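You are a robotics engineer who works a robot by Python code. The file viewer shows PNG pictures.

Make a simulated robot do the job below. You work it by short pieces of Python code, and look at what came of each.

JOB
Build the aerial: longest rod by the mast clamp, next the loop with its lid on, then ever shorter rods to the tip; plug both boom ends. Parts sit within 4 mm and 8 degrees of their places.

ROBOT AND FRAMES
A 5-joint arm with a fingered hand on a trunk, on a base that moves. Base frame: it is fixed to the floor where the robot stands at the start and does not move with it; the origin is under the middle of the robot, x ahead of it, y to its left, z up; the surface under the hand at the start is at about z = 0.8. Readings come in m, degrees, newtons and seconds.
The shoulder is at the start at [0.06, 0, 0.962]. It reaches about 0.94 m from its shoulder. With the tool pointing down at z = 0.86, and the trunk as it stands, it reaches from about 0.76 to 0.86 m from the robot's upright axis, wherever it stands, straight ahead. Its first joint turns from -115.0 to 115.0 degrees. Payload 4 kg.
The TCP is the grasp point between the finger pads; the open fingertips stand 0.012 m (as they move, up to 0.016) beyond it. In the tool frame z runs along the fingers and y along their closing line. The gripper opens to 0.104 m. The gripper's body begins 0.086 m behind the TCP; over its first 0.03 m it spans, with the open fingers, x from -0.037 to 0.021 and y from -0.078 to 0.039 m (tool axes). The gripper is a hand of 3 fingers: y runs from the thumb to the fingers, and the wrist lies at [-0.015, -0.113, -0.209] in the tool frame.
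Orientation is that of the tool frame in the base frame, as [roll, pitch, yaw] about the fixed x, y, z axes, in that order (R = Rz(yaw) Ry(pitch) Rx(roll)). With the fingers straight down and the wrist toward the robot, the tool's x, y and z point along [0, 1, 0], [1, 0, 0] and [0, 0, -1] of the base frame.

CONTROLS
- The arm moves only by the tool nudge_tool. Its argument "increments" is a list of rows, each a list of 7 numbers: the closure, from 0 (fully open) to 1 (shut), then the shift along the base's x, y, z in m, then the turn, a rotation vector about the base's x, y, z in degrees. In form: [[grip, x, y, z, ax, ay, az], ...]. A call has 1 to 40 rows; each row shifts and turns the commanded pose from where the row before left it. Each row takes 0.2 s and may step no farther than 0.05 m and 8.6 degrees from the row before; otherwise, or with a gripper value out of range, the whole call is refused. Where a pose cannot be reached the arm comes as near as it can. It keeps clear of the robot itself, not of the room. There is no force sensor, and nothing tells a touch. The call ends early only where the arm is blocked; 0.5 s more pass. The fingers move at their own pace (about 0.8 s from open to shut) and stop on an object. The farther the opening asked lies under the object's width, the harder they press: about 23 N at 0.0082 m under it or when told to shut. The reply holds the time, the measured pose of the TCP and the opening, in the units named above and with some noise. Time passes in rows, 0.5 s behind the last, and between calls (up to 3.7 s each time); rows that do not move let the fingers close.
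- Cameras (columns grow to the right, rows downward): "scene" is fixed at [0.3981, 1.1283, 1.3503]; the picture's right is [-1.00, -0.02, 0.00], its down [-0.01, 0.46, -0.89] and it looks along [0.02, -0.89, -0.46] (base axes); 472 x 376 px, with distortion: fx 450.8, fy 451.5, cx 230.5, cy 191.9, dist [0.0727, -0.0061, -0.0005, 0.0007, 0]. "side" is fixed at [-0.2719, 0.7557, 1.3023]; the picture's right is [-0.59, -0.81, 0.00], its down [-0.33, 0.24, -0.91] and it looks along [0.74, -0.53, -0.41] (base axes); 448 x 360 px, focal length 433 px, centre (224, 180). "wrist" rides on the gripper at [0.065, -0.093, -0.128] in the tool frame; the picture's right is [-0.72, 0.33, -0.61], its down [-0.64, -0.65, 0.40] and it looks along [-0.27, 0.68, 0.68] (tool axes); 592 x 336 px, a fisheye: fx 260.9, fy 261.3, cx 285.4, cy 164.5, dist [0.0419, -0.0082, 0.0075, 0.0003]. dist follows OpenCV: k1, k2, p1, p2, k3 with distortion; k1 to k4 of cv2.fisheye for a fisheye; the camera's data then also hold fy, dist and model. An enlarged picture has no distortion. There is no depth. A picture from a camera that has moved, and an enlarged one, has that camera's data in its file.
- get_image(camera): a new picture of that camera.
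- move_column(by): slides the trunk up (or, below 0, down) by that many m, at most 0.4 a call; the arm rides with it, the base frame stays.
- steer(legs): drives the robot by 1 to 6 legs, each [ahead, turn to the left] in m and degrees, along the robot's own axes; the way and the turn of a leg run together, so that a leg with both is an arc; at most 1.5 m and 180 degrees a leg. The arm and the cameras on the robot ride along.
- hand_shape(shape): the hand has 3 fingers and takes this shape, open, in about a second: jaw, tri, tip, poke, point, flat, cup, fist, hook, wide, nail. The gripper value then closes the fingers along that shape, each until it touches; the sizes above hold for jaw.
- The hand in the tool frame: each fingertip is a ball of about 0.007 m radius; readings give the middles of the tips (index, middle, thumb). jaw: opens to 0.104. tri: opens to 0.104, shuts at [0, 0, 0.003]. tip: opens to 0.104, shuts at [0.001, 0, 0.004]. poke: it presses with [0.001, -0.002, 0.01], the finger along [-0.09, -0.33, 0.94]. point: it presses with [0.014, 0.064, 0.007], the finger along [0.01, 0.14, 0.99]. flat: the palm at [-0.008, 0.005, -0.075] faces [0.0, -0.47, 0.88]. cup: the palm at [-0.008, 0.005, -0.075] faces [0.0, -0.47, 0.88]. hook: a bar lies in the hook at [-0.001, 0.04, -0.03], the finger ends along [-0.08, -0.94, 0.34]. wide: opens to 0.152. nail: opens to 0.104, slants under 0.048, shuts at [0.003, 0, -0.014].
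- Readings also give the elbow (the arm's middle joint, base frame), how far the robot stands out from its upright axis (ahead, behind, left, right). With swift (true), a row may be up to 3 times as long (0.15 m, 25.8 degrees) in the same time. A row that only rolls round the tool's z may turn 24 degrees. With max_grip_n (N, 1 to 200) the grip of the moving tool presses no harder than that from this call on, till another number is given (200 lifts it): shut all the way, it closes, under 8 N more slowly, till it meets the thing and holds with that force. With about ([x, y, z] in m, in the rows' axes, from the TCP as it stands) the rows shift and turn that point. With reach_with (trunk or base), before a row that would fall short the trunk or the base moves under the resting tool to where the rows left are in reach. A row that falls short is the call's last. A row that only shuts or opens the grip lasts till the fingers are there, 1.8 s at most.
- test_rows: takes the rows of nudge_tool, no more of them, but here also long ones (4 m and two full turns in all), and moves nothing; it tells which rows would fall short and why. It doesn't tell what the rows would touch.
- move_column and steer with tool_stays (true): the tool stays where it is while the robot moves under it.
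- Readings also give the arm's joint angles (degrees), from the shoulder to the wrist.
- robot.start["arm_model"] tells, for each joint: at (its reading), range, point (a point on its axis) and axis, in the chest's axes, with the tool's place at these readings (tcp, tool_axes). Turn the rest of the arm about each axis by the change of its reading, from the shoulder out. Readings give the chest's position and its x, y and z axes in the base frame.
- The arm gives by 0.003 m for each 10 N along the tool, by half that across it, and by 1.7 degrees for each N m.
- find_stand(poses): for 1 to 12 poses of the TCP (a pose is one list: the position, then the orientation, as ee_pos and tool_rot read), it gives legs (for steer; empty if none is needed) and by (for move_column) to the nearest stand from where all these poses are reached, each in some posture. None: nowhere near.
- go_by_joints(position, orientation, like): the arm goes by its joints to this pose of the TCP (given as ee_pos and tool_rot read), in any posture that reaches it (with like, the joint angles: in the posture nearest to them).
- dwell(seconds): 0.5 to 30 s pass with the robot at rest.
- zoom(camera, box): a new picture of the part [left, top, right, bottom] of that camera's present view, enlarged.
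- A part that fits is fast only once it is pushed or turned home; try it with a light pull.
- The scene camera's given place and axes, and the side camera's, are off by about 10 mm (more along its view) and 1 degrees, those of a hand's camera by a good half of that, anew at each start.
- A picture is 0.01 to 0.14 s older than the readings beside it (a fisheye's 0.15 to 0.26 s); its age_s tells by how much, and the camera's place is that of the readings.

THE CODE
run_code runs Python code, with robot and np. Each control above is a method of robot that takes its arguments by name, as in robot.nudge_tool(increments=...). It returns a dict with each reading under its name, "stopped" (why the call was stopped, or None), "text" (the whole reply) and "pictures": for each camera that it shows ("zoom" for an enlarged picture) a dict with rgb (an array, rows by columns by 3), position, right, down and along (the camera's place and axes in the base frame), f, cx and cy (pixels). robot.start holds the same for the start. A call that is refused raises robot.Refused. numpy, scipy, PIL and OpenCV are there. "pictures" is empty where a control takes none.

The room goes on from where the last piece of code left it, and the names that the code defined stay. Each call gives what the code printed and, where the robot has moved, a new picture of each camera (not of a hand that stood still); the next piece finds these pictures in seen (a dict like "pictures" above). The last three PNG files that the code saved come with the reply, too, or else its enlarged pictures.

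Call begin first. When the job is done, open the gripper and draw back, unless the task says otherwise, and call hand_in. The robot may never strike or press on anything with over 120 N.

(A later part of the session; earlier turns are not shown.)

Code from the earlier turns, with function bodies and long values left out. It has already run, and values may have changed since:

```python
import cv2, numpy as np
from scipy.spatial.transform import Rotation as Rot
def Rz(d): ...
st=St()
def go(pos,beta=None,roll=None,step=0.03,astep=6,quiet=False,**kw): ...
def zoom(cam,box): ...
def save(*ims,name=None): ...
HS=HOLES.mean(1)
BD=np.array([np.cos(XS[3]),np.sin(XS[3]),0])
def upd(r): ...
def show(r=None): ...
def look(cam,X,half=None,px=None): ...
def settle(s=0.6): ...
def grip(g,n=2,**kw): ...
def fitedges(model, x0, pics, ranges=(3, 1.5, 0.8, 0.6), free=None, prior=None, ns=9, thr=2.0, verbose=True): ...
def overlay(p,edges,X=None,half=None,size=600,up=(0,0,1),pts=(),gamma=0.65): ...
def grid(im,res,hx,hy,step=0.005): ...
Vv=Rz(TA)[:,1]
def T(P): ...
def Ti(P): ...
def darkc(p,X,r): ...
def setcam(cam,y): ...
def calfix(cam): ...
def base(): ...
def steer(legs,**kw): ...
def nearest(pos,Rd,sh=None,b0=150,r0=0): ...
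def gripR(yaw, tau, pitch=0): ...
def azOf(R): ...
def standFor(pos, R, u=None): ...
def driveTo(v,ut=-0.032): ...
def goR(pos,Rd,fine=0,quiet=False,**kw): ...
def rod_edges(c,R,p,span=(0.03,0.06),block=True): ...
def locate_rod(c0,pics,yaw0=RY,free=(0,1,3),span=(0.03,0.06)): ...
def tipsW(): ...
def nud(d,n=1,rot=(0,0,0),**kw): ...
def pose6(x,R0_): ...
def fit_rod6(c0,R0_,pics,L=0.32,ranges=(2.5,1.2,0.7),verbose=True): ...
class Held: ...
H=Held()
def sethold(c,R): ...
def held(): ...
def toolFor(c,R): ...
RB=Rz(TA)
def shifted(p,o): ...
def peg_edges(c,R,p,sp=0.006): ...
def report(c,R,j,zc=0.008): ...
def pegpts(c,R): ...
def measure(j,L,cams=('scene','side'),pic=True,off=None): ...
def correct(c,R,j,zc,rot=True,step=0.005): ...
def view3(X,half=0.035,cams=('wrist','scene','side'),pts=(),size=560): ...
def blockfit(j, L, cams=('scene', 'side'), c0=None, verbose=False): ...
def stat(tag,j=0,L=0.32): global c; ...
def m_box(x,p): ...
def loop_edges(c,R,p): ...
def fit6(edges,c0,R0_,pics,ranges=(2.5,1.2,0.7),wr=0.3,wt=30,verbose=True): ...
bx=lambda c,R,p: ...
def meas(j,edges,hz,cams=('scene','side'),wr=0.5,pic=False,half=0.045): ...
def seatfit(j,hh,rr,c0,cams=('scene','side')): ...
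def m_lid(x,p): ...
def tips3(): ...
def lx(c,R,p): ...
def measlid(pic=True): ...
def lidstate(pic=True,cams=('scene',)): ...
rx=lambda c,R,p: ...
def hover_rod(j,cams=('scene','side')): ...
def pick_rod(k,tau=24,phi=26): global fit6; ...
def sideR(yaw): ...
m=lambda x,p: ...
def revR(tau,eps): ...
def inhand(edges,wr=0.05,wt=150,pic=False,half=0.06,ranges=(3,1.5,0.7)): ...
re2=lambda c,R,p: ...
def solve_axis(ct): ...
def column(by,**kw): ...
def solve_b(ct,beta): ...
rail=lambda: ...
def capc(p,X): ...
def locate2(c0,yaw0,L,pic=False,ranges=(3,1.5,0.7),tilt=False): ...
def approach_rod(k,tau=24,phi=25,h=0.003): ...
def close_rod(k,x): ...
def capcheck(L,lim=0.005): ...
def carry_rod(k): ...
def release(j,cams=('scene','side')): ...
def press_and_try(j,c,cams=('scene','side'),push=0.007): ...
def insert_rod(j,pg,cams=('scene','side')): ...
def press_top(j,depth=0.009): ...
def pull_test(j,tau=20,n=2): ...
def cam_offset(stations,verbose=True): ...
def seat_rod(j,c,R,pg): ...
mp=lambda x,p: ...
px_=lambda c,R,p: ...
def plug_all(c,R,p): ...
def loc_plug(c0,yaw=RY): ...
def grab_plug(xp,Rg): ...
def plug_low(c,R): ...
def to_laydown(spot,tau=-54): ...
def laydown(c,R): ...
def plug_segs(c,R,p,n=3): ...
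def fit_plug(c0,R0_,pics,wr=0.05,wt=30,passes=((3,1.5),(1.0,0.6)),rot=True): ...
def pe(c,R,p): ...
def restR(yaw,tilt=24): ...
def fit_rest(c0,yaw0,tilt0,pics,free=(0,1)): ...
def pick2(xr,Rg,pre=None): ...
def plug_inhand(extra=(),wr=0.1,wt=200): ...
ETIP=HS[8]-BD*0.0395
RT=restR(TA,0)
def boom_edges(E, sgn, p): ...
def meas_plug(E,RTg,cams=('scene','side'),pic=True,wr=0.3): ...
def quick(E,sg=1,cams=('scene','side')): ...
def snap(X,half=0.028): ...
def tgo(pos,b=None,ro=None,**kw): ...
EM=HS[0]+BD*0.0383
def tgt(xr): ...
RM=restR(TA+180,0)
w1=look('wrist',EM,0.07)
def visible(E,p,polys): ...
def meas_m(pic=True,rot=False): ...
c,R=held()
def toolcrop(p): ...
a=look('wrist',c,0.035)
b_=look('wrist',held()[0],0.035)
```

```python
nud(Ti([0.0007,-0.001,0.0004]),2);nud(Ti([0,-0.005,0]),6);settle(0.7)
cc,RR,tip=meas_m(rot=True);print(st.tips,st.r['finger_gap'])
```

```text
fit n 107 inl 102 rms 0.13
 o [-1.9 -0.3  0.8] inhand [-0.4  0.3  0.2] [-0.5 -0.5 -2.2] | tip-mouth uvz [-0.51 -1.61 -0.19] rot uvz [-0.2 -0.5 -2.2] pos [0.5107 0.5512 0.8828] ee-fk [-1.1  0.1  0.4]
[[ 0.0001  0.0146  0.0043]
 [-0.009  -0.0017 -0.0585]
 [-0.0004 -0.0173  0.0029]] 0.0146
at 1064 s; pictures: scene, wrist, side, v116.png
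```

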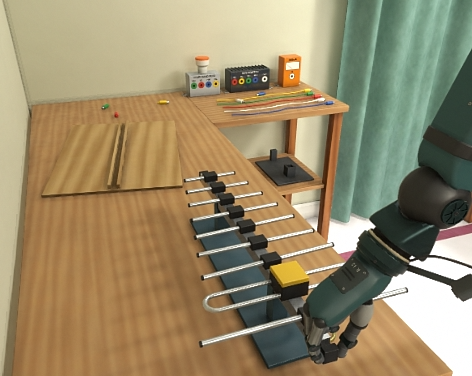

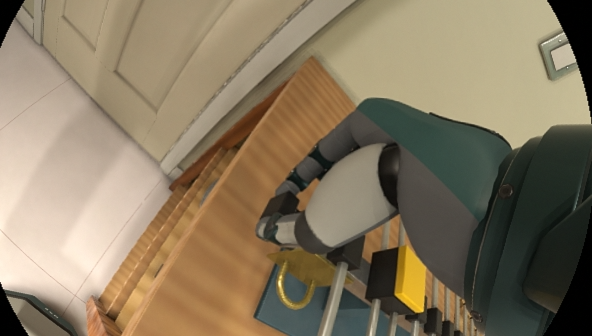

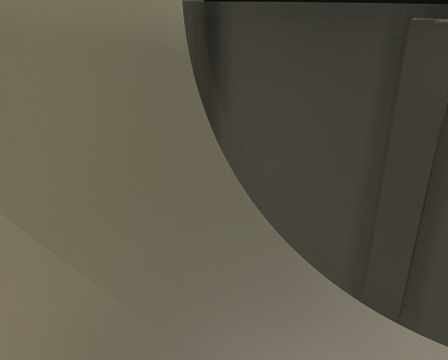

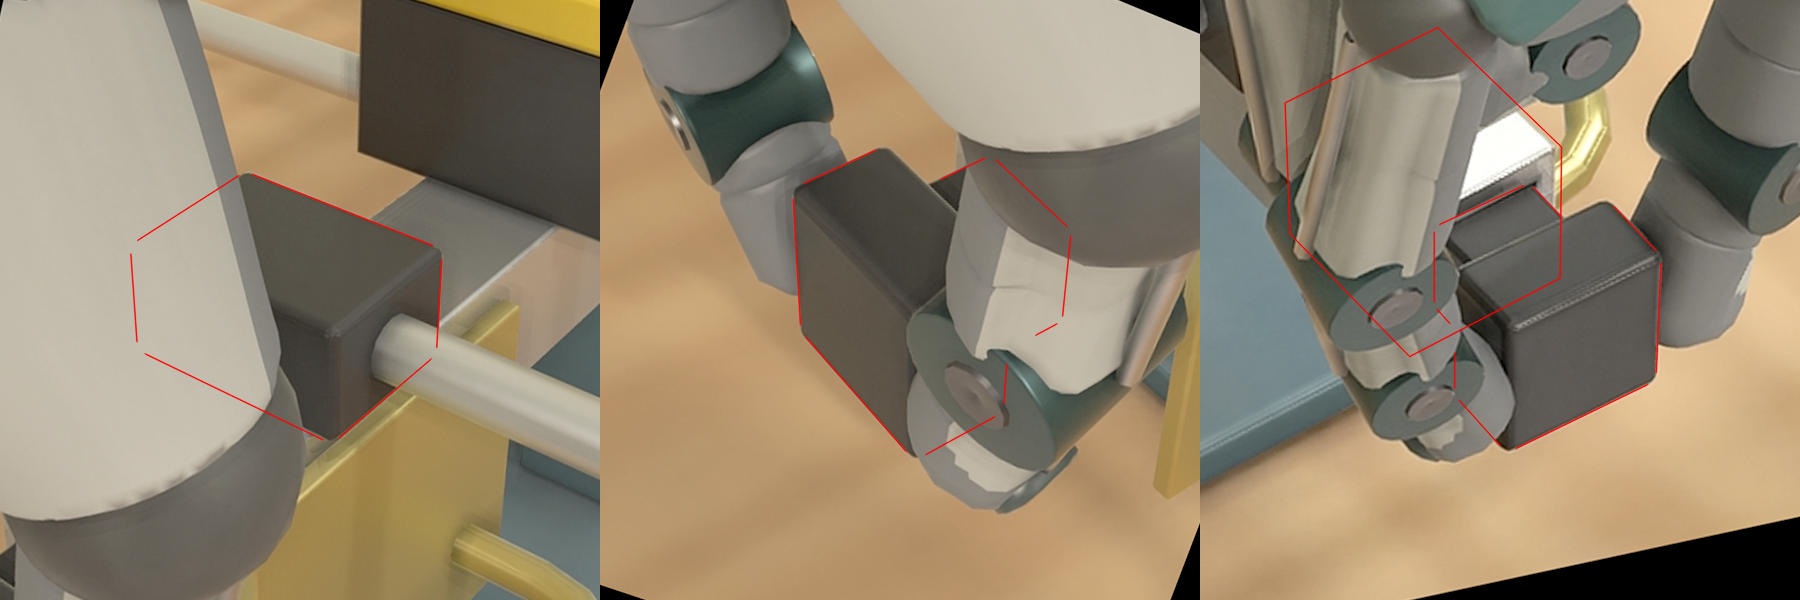

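```python
nud(Ti([0.0003,-0.004,0]),5);settle(0.7)
cc,RR,tip=meas_m(rot=True);print(st.tips,st.r['finger_gap'])
```

```text
fit n 95 inl 93 rms 0.12
 o [-1.7 -0.1  1.3] inhand [-0.3  0.3  0.1] [ 0.2  0.  -2.4] | tip-mouth uvz [-0.13 -5.41 -0.49] rot uvz [ 0.5 -0.2 -2.4] pos [0.5109 0.5473 0.8823] ee-fk [-1.1  0.1  1.4]
[[ 0.0001  0.0146  0.0043]
 [-0.009  -0.0017 -0.0585]
 [ 0.0012 -0.0164  0.0029]] 0.0146
at 1066 s; pictures: scene, wrist, side, v117.png
```

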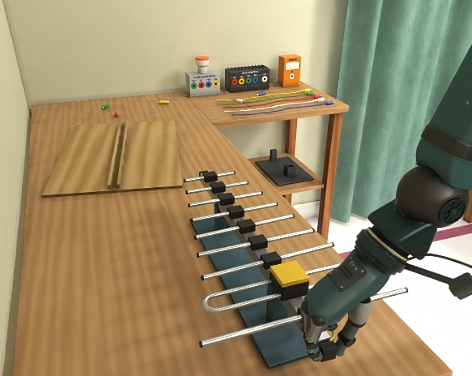

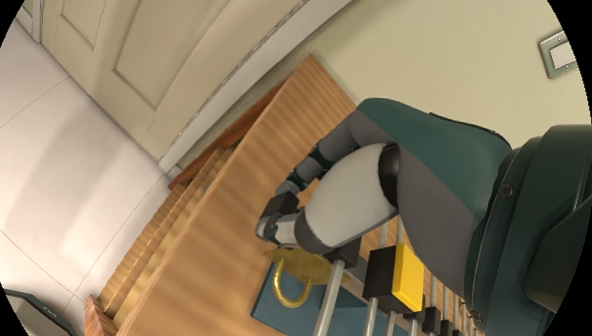

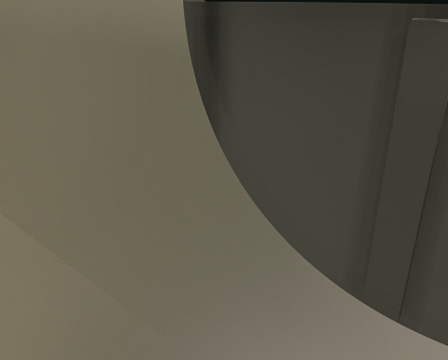

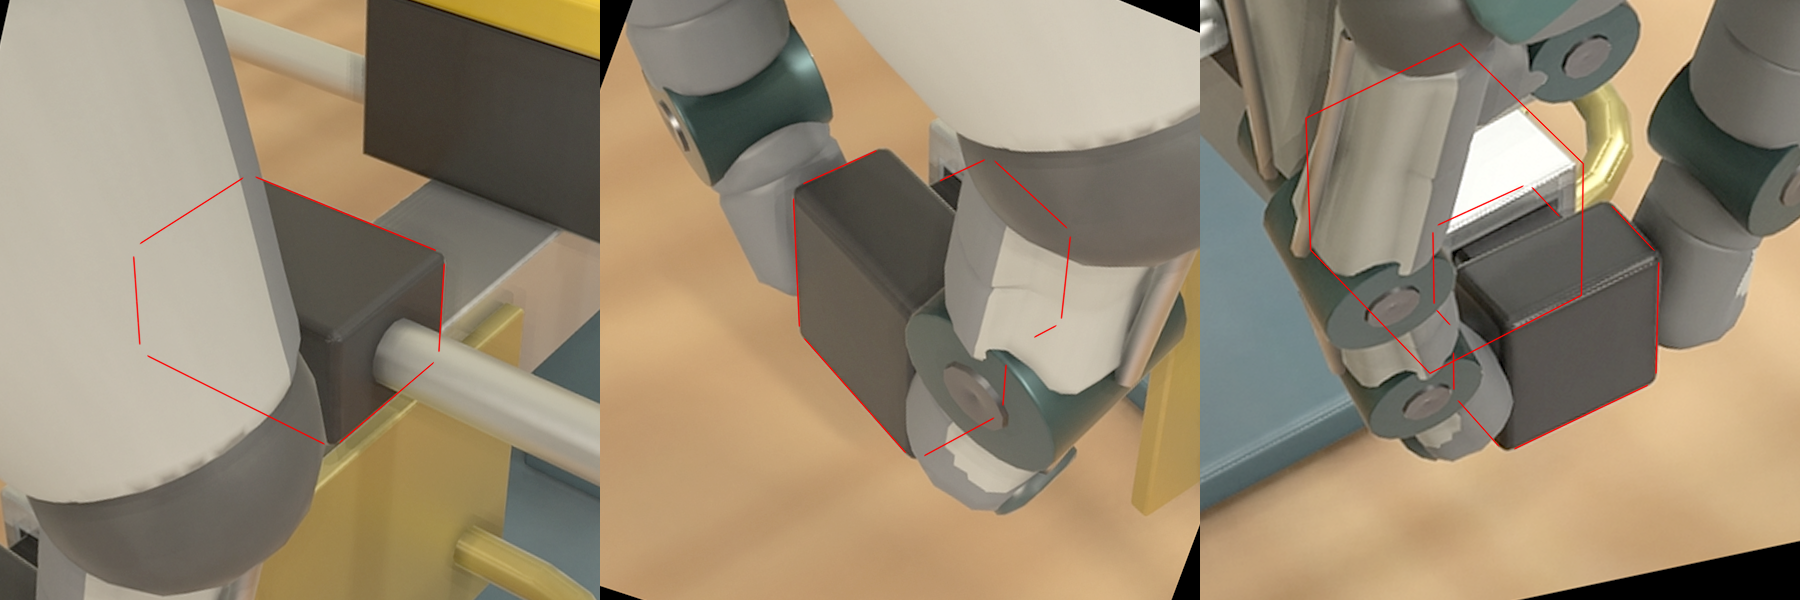

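```python
p0=st.pos.copy();nud(Ti([0,-0.0048,0.0003]),5);settle(0.6);print('moved',T(st.pos-p0)*1000)
cc,RR,tip=meas_m(rot=True,pic=False)
p0=st.pos.copy();nud(Ti([0,-0.003,0]),4);settle(0.7);print('moved',T(st.pos-p0)*1000)
cc,RR,tip=meas_m(rot=True);print(st.tips,st.r['finger_gap'])
```

```text
moved [ 0.0896 -3.0288  0.772 ]
fit n 86 inl 84 rms 0.10
 o [-1.6 -0.9  0.9] inhand [-0.5  0.4  0. ] [ 2.2  0.7 -2.6] | tip-mouth uvz [-0.25 -9.13 -0.7 ] rot uvz [ 2.4 -0.2 -2.7] pos [0.511  0.5442 0.8831] ee-fk [ 0.4 -1.3  1.6]
moved [-0.7721 -1.9273 -0.3302]
fit n 86 inl 85 rms 0.09
 o [-1.6 -0.5  1. ] inhand [-0.2  0.6 -0.3] [0.7 0.6 0.1] | tip-mouth uvz [  0.09 -10.51  -0.83] rot uvz [ 0.9  0.4 -0. ] pos [0.5102 0.5423 0.8827] ee-fk [-1.7 -0.1  1.6]
[[ 0.0001  0.0146  0.0043]
 [-0.009  -0.0017 -0.0585]
 [-0.0001 -0.0175  0.0037]] 0.0139
at 1070 s; pictures: scene, wrist, side, v118.png
```

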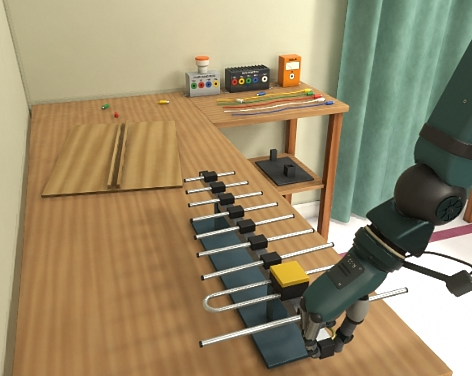

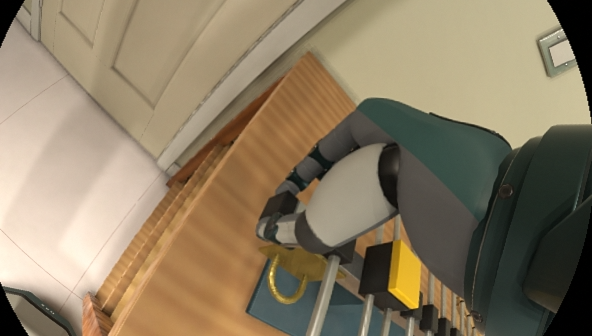

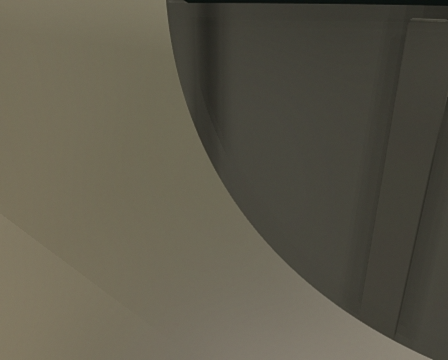

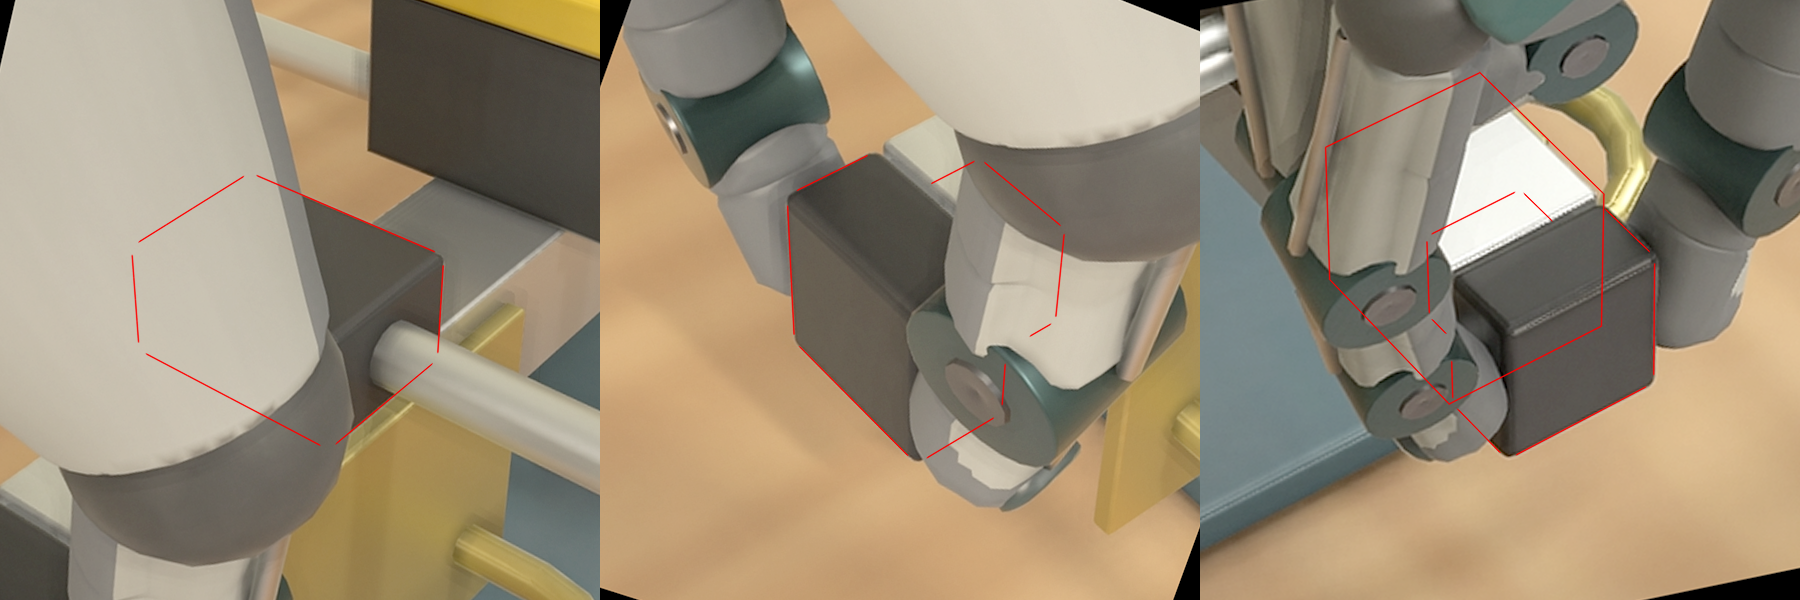

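```python
Xm=EM+BD*0.004
def snapm(): return [look('wrist',Xm,0.04),look('scene',Xm,px=76)]
p0=st.pos.copy();nud(-Vv*0.002,3);settle(0.7);print('moved',T(st.pos-p0)*1000,T(st.pos));A=snapm()
nud(Vv*0.0045,4);settle(0.7);print('neutral',T(st.pos));B=snapm()
nud(Vv*0.0025,3);settle(0.7);print('pull',T(st.pos));C=snapm()
save(*[overlay(p[0],[],Xm,0.025,500) for p in (A,B,C)])
save(*[overlay(p[1],[],Xm,0.025,500) for p in (A,B,C)])
```

```text
moved [-0.0003 -2.0114  0.1064] [0.5102 0.5403 0.8828]
neutral [0.5104 0.5423 0.8828]
pull [0.5106 0.5445 0.8829]
at 1074 s; pictures: scene, wrist, side, v119.png, v120.png
```

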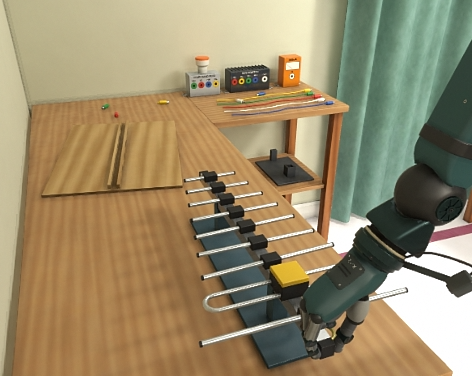

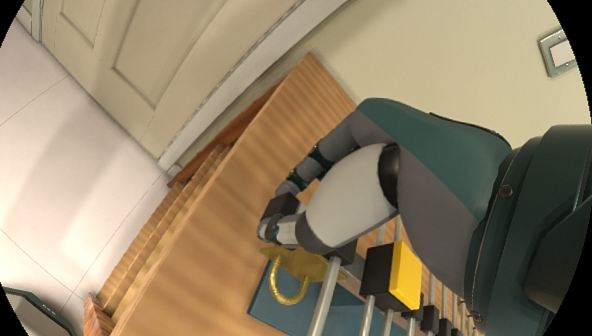

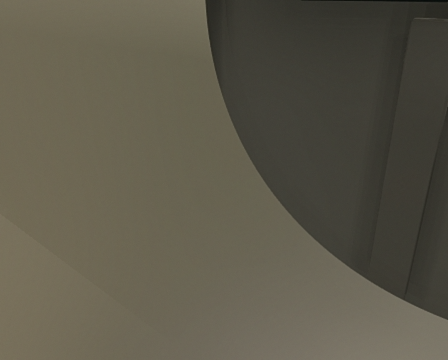

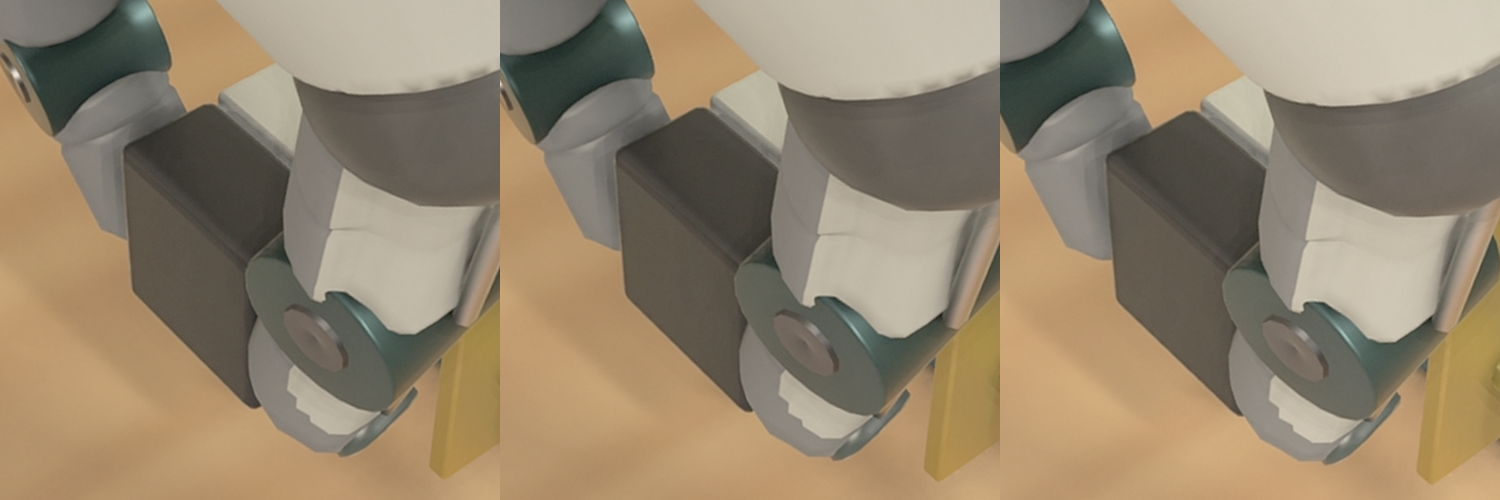

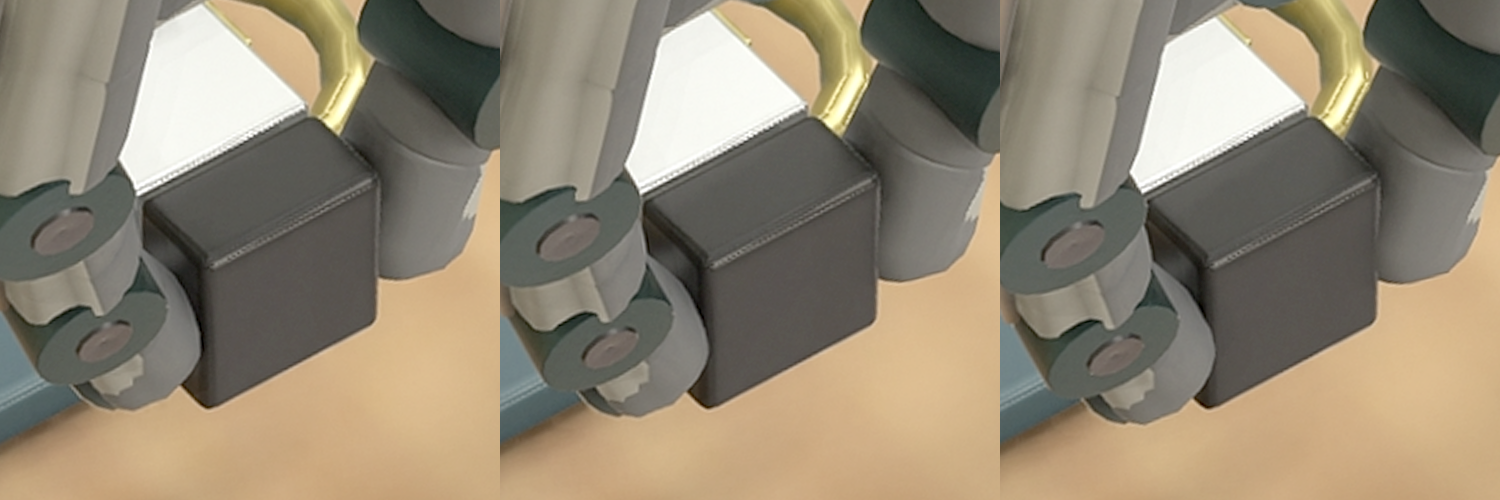

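```python
nud(Vv*0.0013,3);settle(0.7);print('pull',T(st.pos),st.r['finger_gap']);D=snapm()
save(*[overlay(p[1],[],Xm,0.025,500) for p in (B,C,D)])
a=overlay(B[1],[],Xm,0.025,500);d=overlay(D[1],[],Xm,0.025,500)
a=np.array(a).astype(float);d=np.array(d).astype(float)
print(cv2.phaseCorrelate(a[200:400,230:400].mean(2),d[200:400,230:400].mean(2)))
```

```text
pull [0.5104 0.5446 0.8828] 0.0142
((-0.032206047244955016, 0.39369851726772254), 0.9043450010335489)
at 1076 s; pictures: scene, wrist, side, v121.png
```

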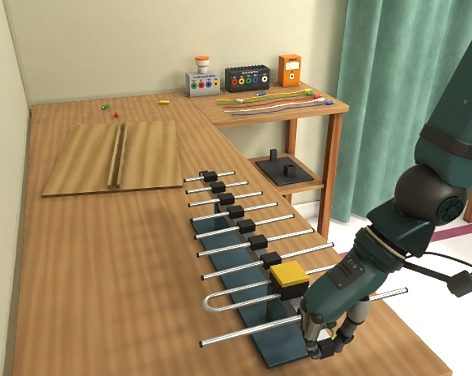

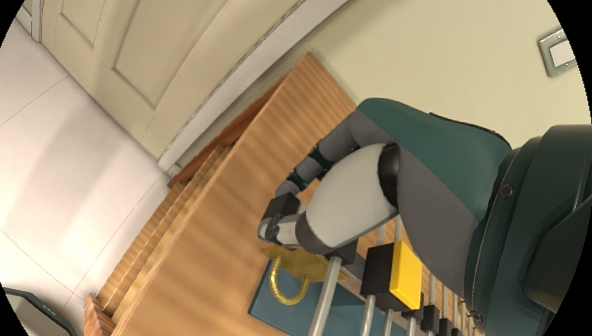

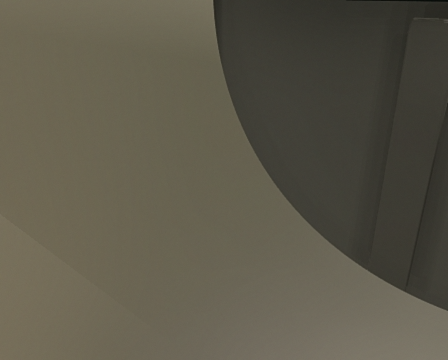

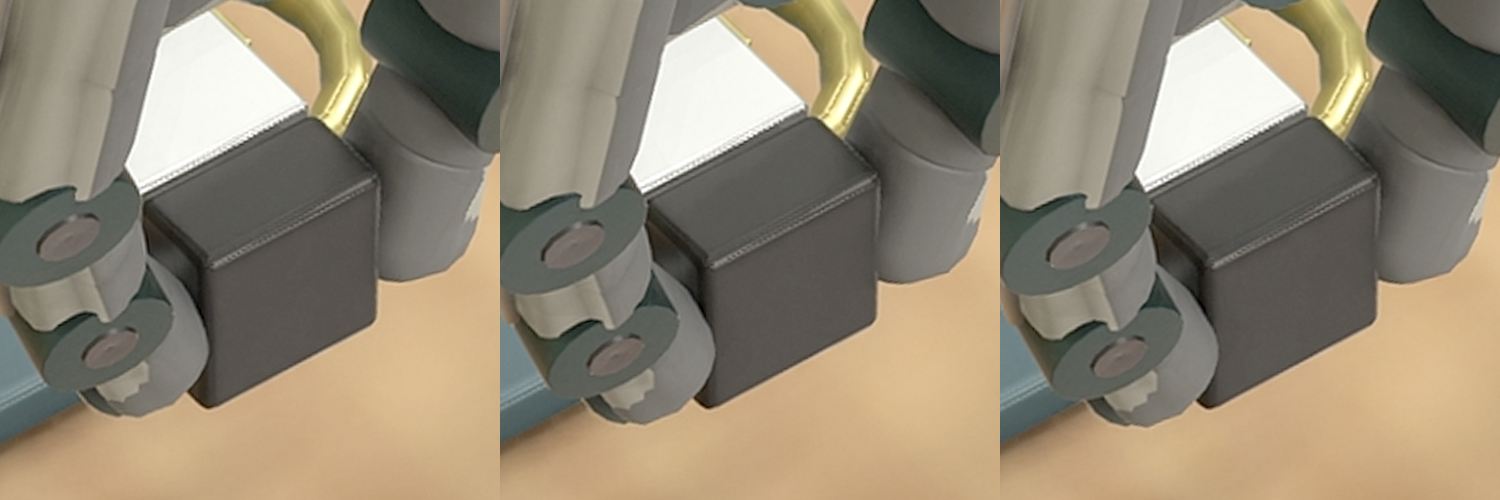

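```python
nud(-Vv*0.0062,5);settle(0.5);print(T(st.pos));nud(Vv*0.0026,3);settle(0.5);print(T(st.pos))
st.grip=0.76;upd(robot.nudge_tool(increments=[[0.8,0,0,0,0,0,0],[0.76,0,0,0,0,0,0]]));grip(0.62,2);settle(0.5)
go(st.pos+Ti([0,0.015,0.006]),step=0.006,quiet=True)
P=st.pos+Ti([0.01,0.01,0.08]);assert tgo(P,step=0.02);go(P,step=0.02);settle(0.7)
ps=snapm();RMs=(EM+BD*0.0063,RM)
save(*[overlay(p,[],Xm,0.035,700) for p in ps])
```

```text
[0.51   0.5425 0.8831]
[0.5104 0.5434 0.8834]
grip 0.62 gap 0.0365 tips [[0.0009, 0.0271, 0.0041], [-0.0081, -0.0039, -0.0471], [-0.0004, -0.0269, 0.0042]]
every row is in reach
t 1084.7 fk [0.2873 0.7157 0.9705] ee [0.2861, 0.7142, 0.9706] rot [179.6, 3.9, 112.1] gap 0.0367 q [-87.4  34.1 115.9  -7.7  -6.4] b 142.3 chest [-0.2513  0.6016  1.2077] hd -70.35 stop None
  err mm [1.6707 1.1277 0.8788] deg [ 0.1957 -0.6477  0.0671]
at 1085 s; pictures: scene, wrist, side, v122.png
```

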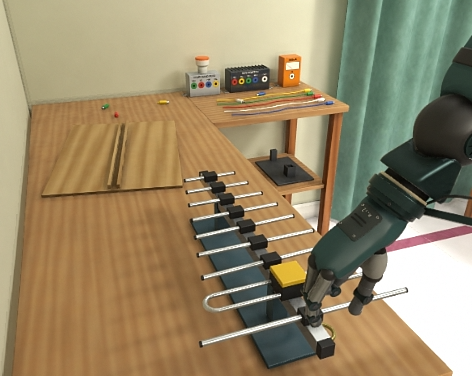

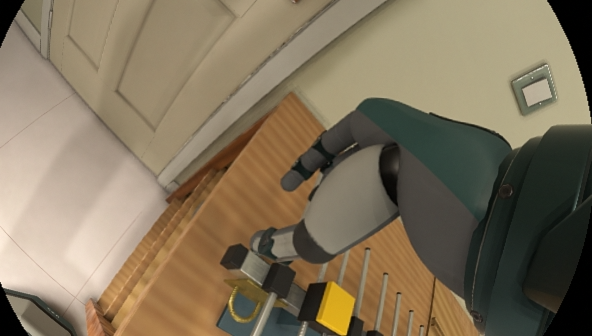

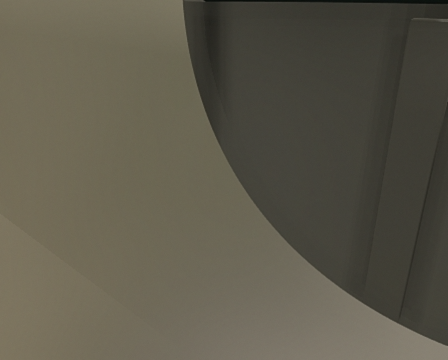

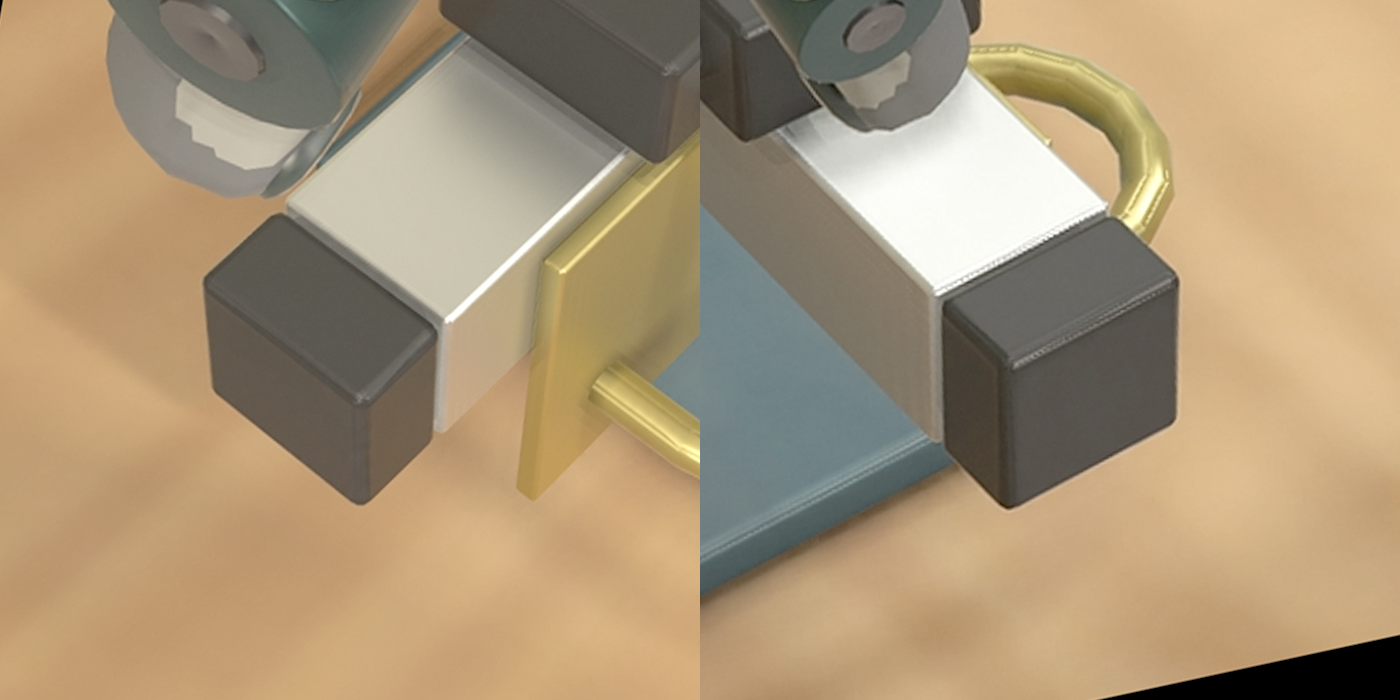

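```python
P=Ti([0.58,0.55,1.06]);assert tgo(P,165,0,step=0.025);go(P,165,0,step=0.025,quiet=True)
driveTo(0.30);settle(0.7)
w_a=look('wrist',HS[1],0.17)
driveTo(0.0);grip(0.0,1,max_grip_n=200);settle(0.7)
w_b=look('wrist',HS[5],0.22)
s_all=zoom('scene',[170,160,420,372]);d_all=zoom('side',[0,150,270,345])
from PIL import Image
def rgb(p,h): im=Image.fromarray(np.array(p['rgb']).astype('uint8'));return im.resize((int(im.width*h/im.height),h),Image.LANCZOS)
save(rgb(w_a,700),rgb(w_b,700));save(rgb(s_all,750),rgb(d_all,750));show()
```

```text
every row is in reach
steer [[np.float64(0.351560202008863), 0]] -> u,v,hd [ -0.0302   0.3012 -91.1958] [-0.1323, 0.2763, -70.7] stop None
steer [[np.float64(0.3013825237540757), 0]] -> u,v,hd [ -0.0365  -0.0004 -91.185 ] [-0.0354, -0.0172, -70.5] stop None
grip 0.0 gap 0.0951 tips [[0.0001, 0.0571, 0.0022], [-0.0081, -0.0039, -0.0471], [-0.0004, -0.0589, 0.001]]
Traceback (most recent call last):
  File "code139", line 9, in <module>
    save(rgb(w_a,700),rgb(w_b,700));save(rgb(s_all,750),rgb(d_all,750));show()
    ~~~~^^^^^^^^^^^^^^^^^^^^^^^^^^^
  File "code8", line 26, in save
    H=max(i.shape[0] for i in ims)
  File "code8", line 26, in <genexpr>
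    H=max(i.shape[0] for i in ims)
          ^^^^^^^
AttributeError: 'Image' object has no attribute 'shape'. Did you mean: 'save'?
at 1101 s; pictures: scene, wrist, side, 2004_zoom.png, 2005_zoom.png, 2006_zoom.png
```

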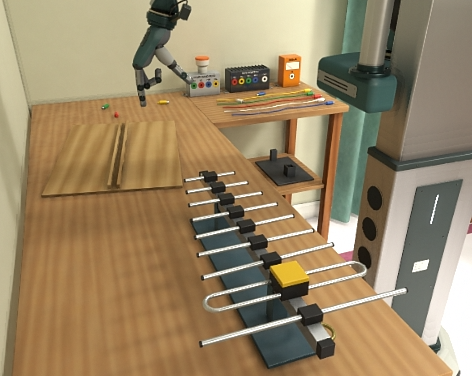

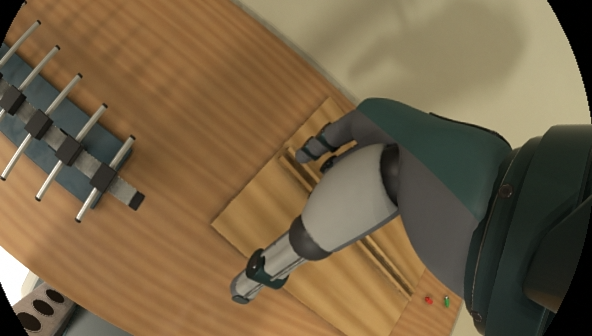

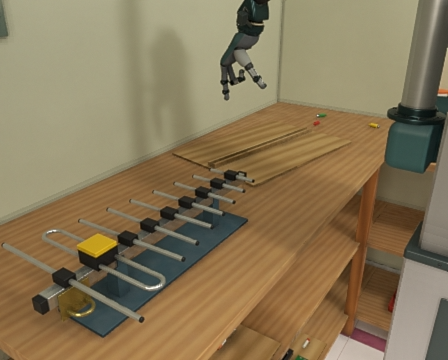

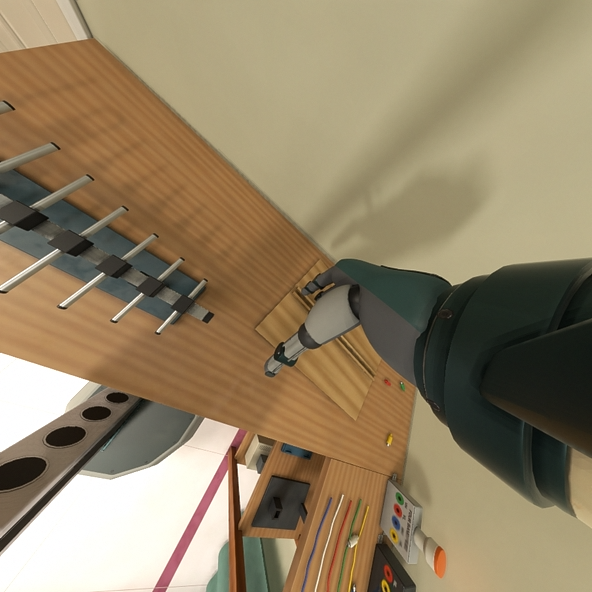

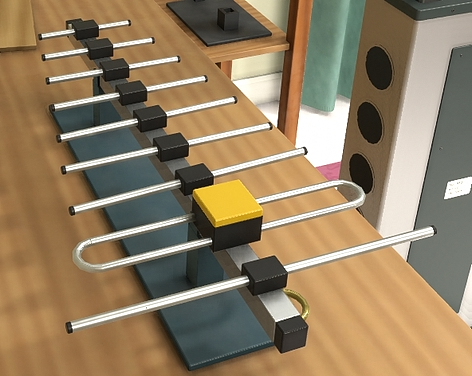

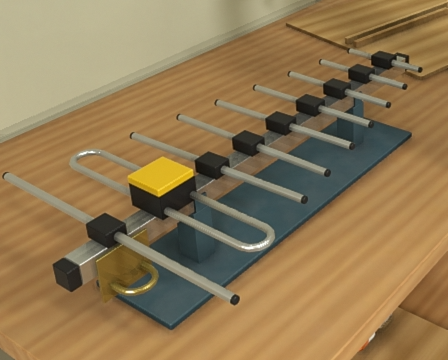

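```python
LEN={0:320,2:240,3:220,4:200,5:180,6:160,7:140,8:120}
ims=[]
for k in LEN:
    c0=HS[k]+[0,0,0.00805];ps=[look('scene',c0,px=76),look('side',c0,px=76)]
    x=fitedges(lambda x,p:rx(x[:3],Rz(x[3])@RB,p),np.r_[c0,0],ps,ranges=(1.5,0.8,0.6),verbose=False,prior=lambda x:np.r_[(x[:3]-c0)*50,x[3]*0.05])
    print('station',k,LEN[k],'off uvz mm',(T(x[:3]-c0)*1000).round(1),'yaw %.1f'%x[3])
for nm,E,sg,Rp in(('tip',ETIP,1,RT),('mast',EM,-1,RM)):
    c0=E-sg*BD*0.006;ps=[look('scene',c0,px=76),look('side',c0,px=76)]
    ims+=[overlay(p,px_(c0,Rp,p),c0,0.03,450) for p in ps]
save(*ims)
ps=[look('scene',HS[1]+[0,0,0.02],px=90),look('side',HS[1]+[0,0,0.02],px=90)]
save(*[overlay(p,[],HS[1]+[0,0,0.02],0.05,700) for p in ps])
now={c:robot.get_image(camera=c)['pictures'][c]['rgb'] for c in('scene','side')}
st0={c:robot.start['pictures'][c]['rgb'] for c in('scene','side')}
up2=lambda a:cv2.resize(np.array(a).astype('uint8'),None,fx=2,fy=2,interpolation=cv2.INTER_CUBIC)
save(up2(st0['scene']),up2(now['scene']))
```

```text
station 0 320 off uvz mm [ 0.1 -0.4  0.1] yaw -0.3
station 2 240 off uvz mm [0.  0.2 0. ] yaw 2.4
station 3 220 off uvz mm [ 0.1  0.1 -0. ] yaw 0.2
station 4 200 off uvz mm [ 0.1 -0.1 -0. ] yaw 2.2
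station 5 180 off uvz mm [ 0.1 -0.1 -0.1] yaw 0.7
station 6 160 off uvz mm [ 0.  -0.1 -0. ] yaw -0.6
station 7 140 off uvz mm [ 0.  -0.1  0. ] yaw -0.6
station 8 120 off uvz mm [ 0.1 -0.4 -0.1] yaw 0.3
at 1124 s; pictures: v123.png, v124.png, v125.png
```

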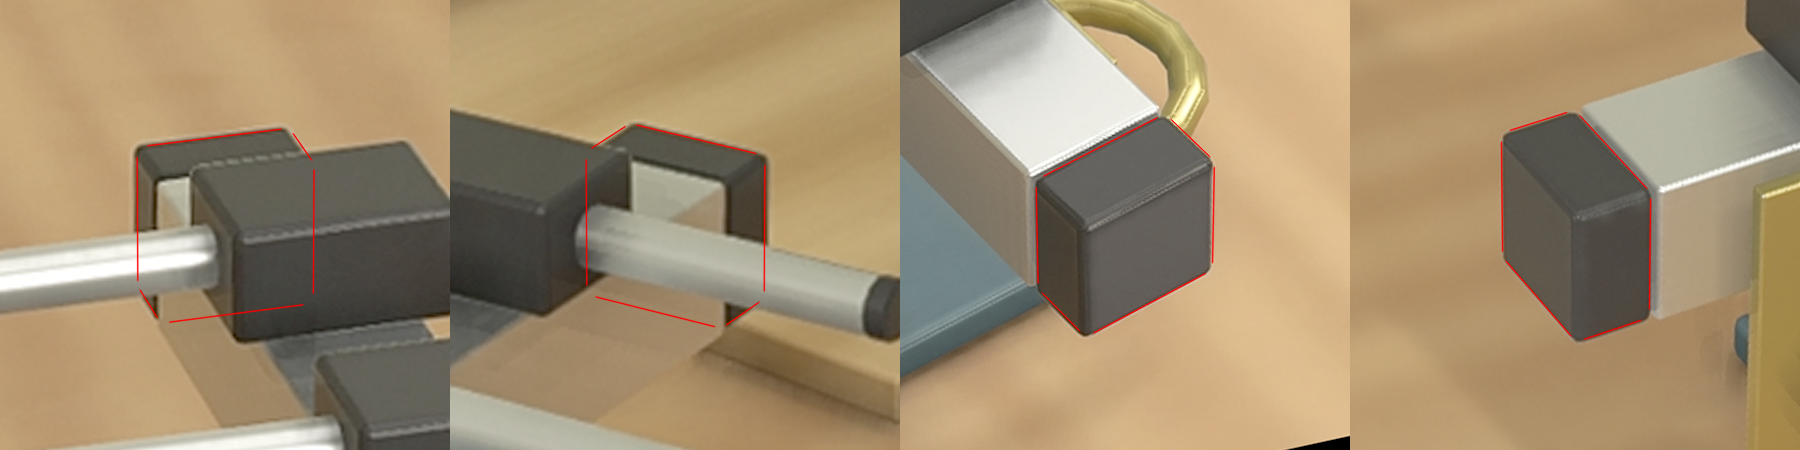

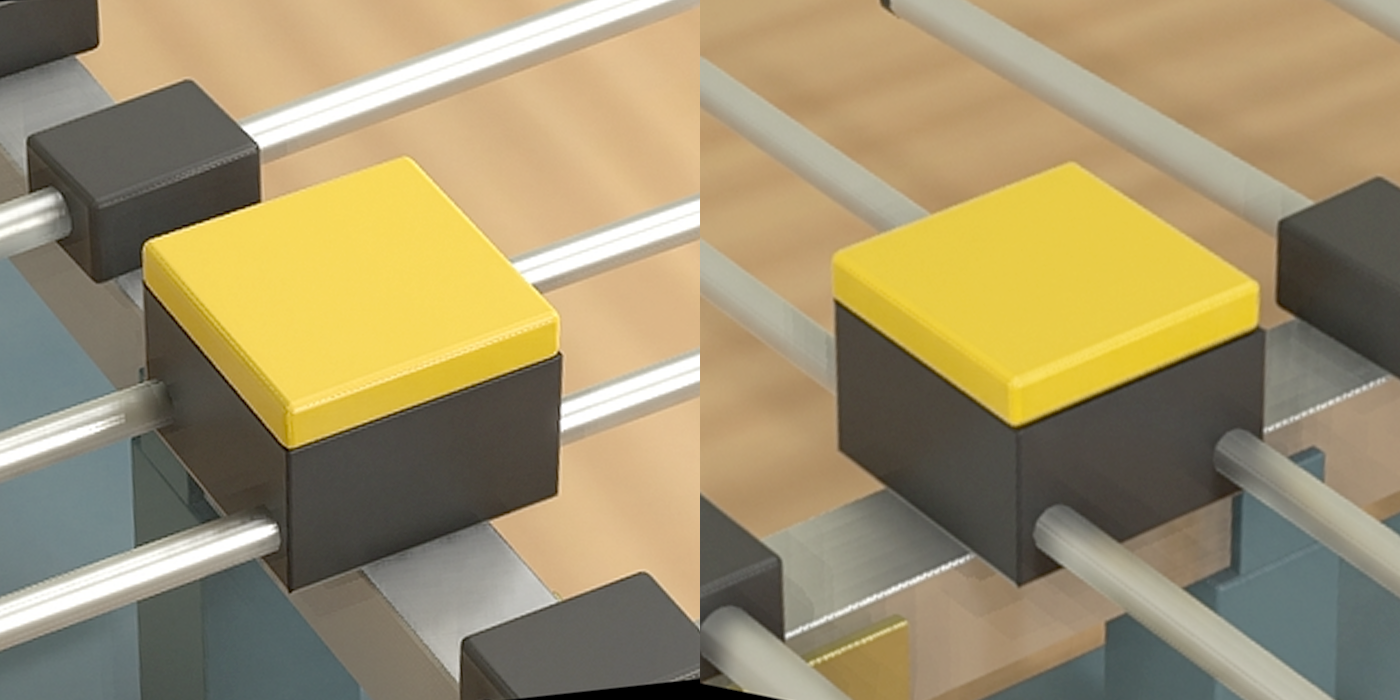

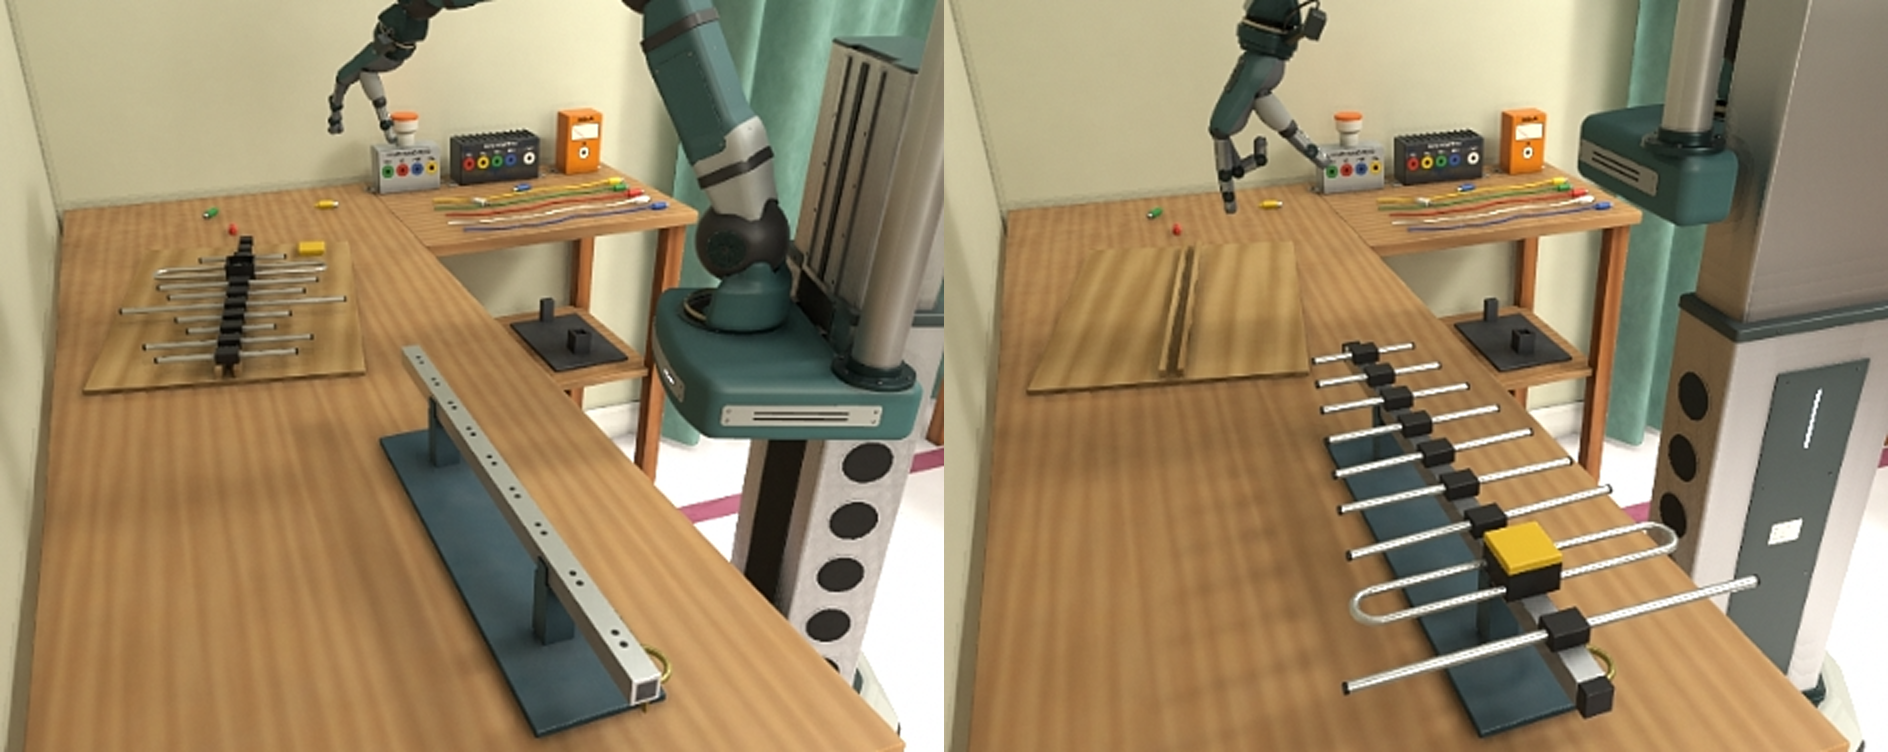

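Request:
hand_in()

```text
Handed in.
```

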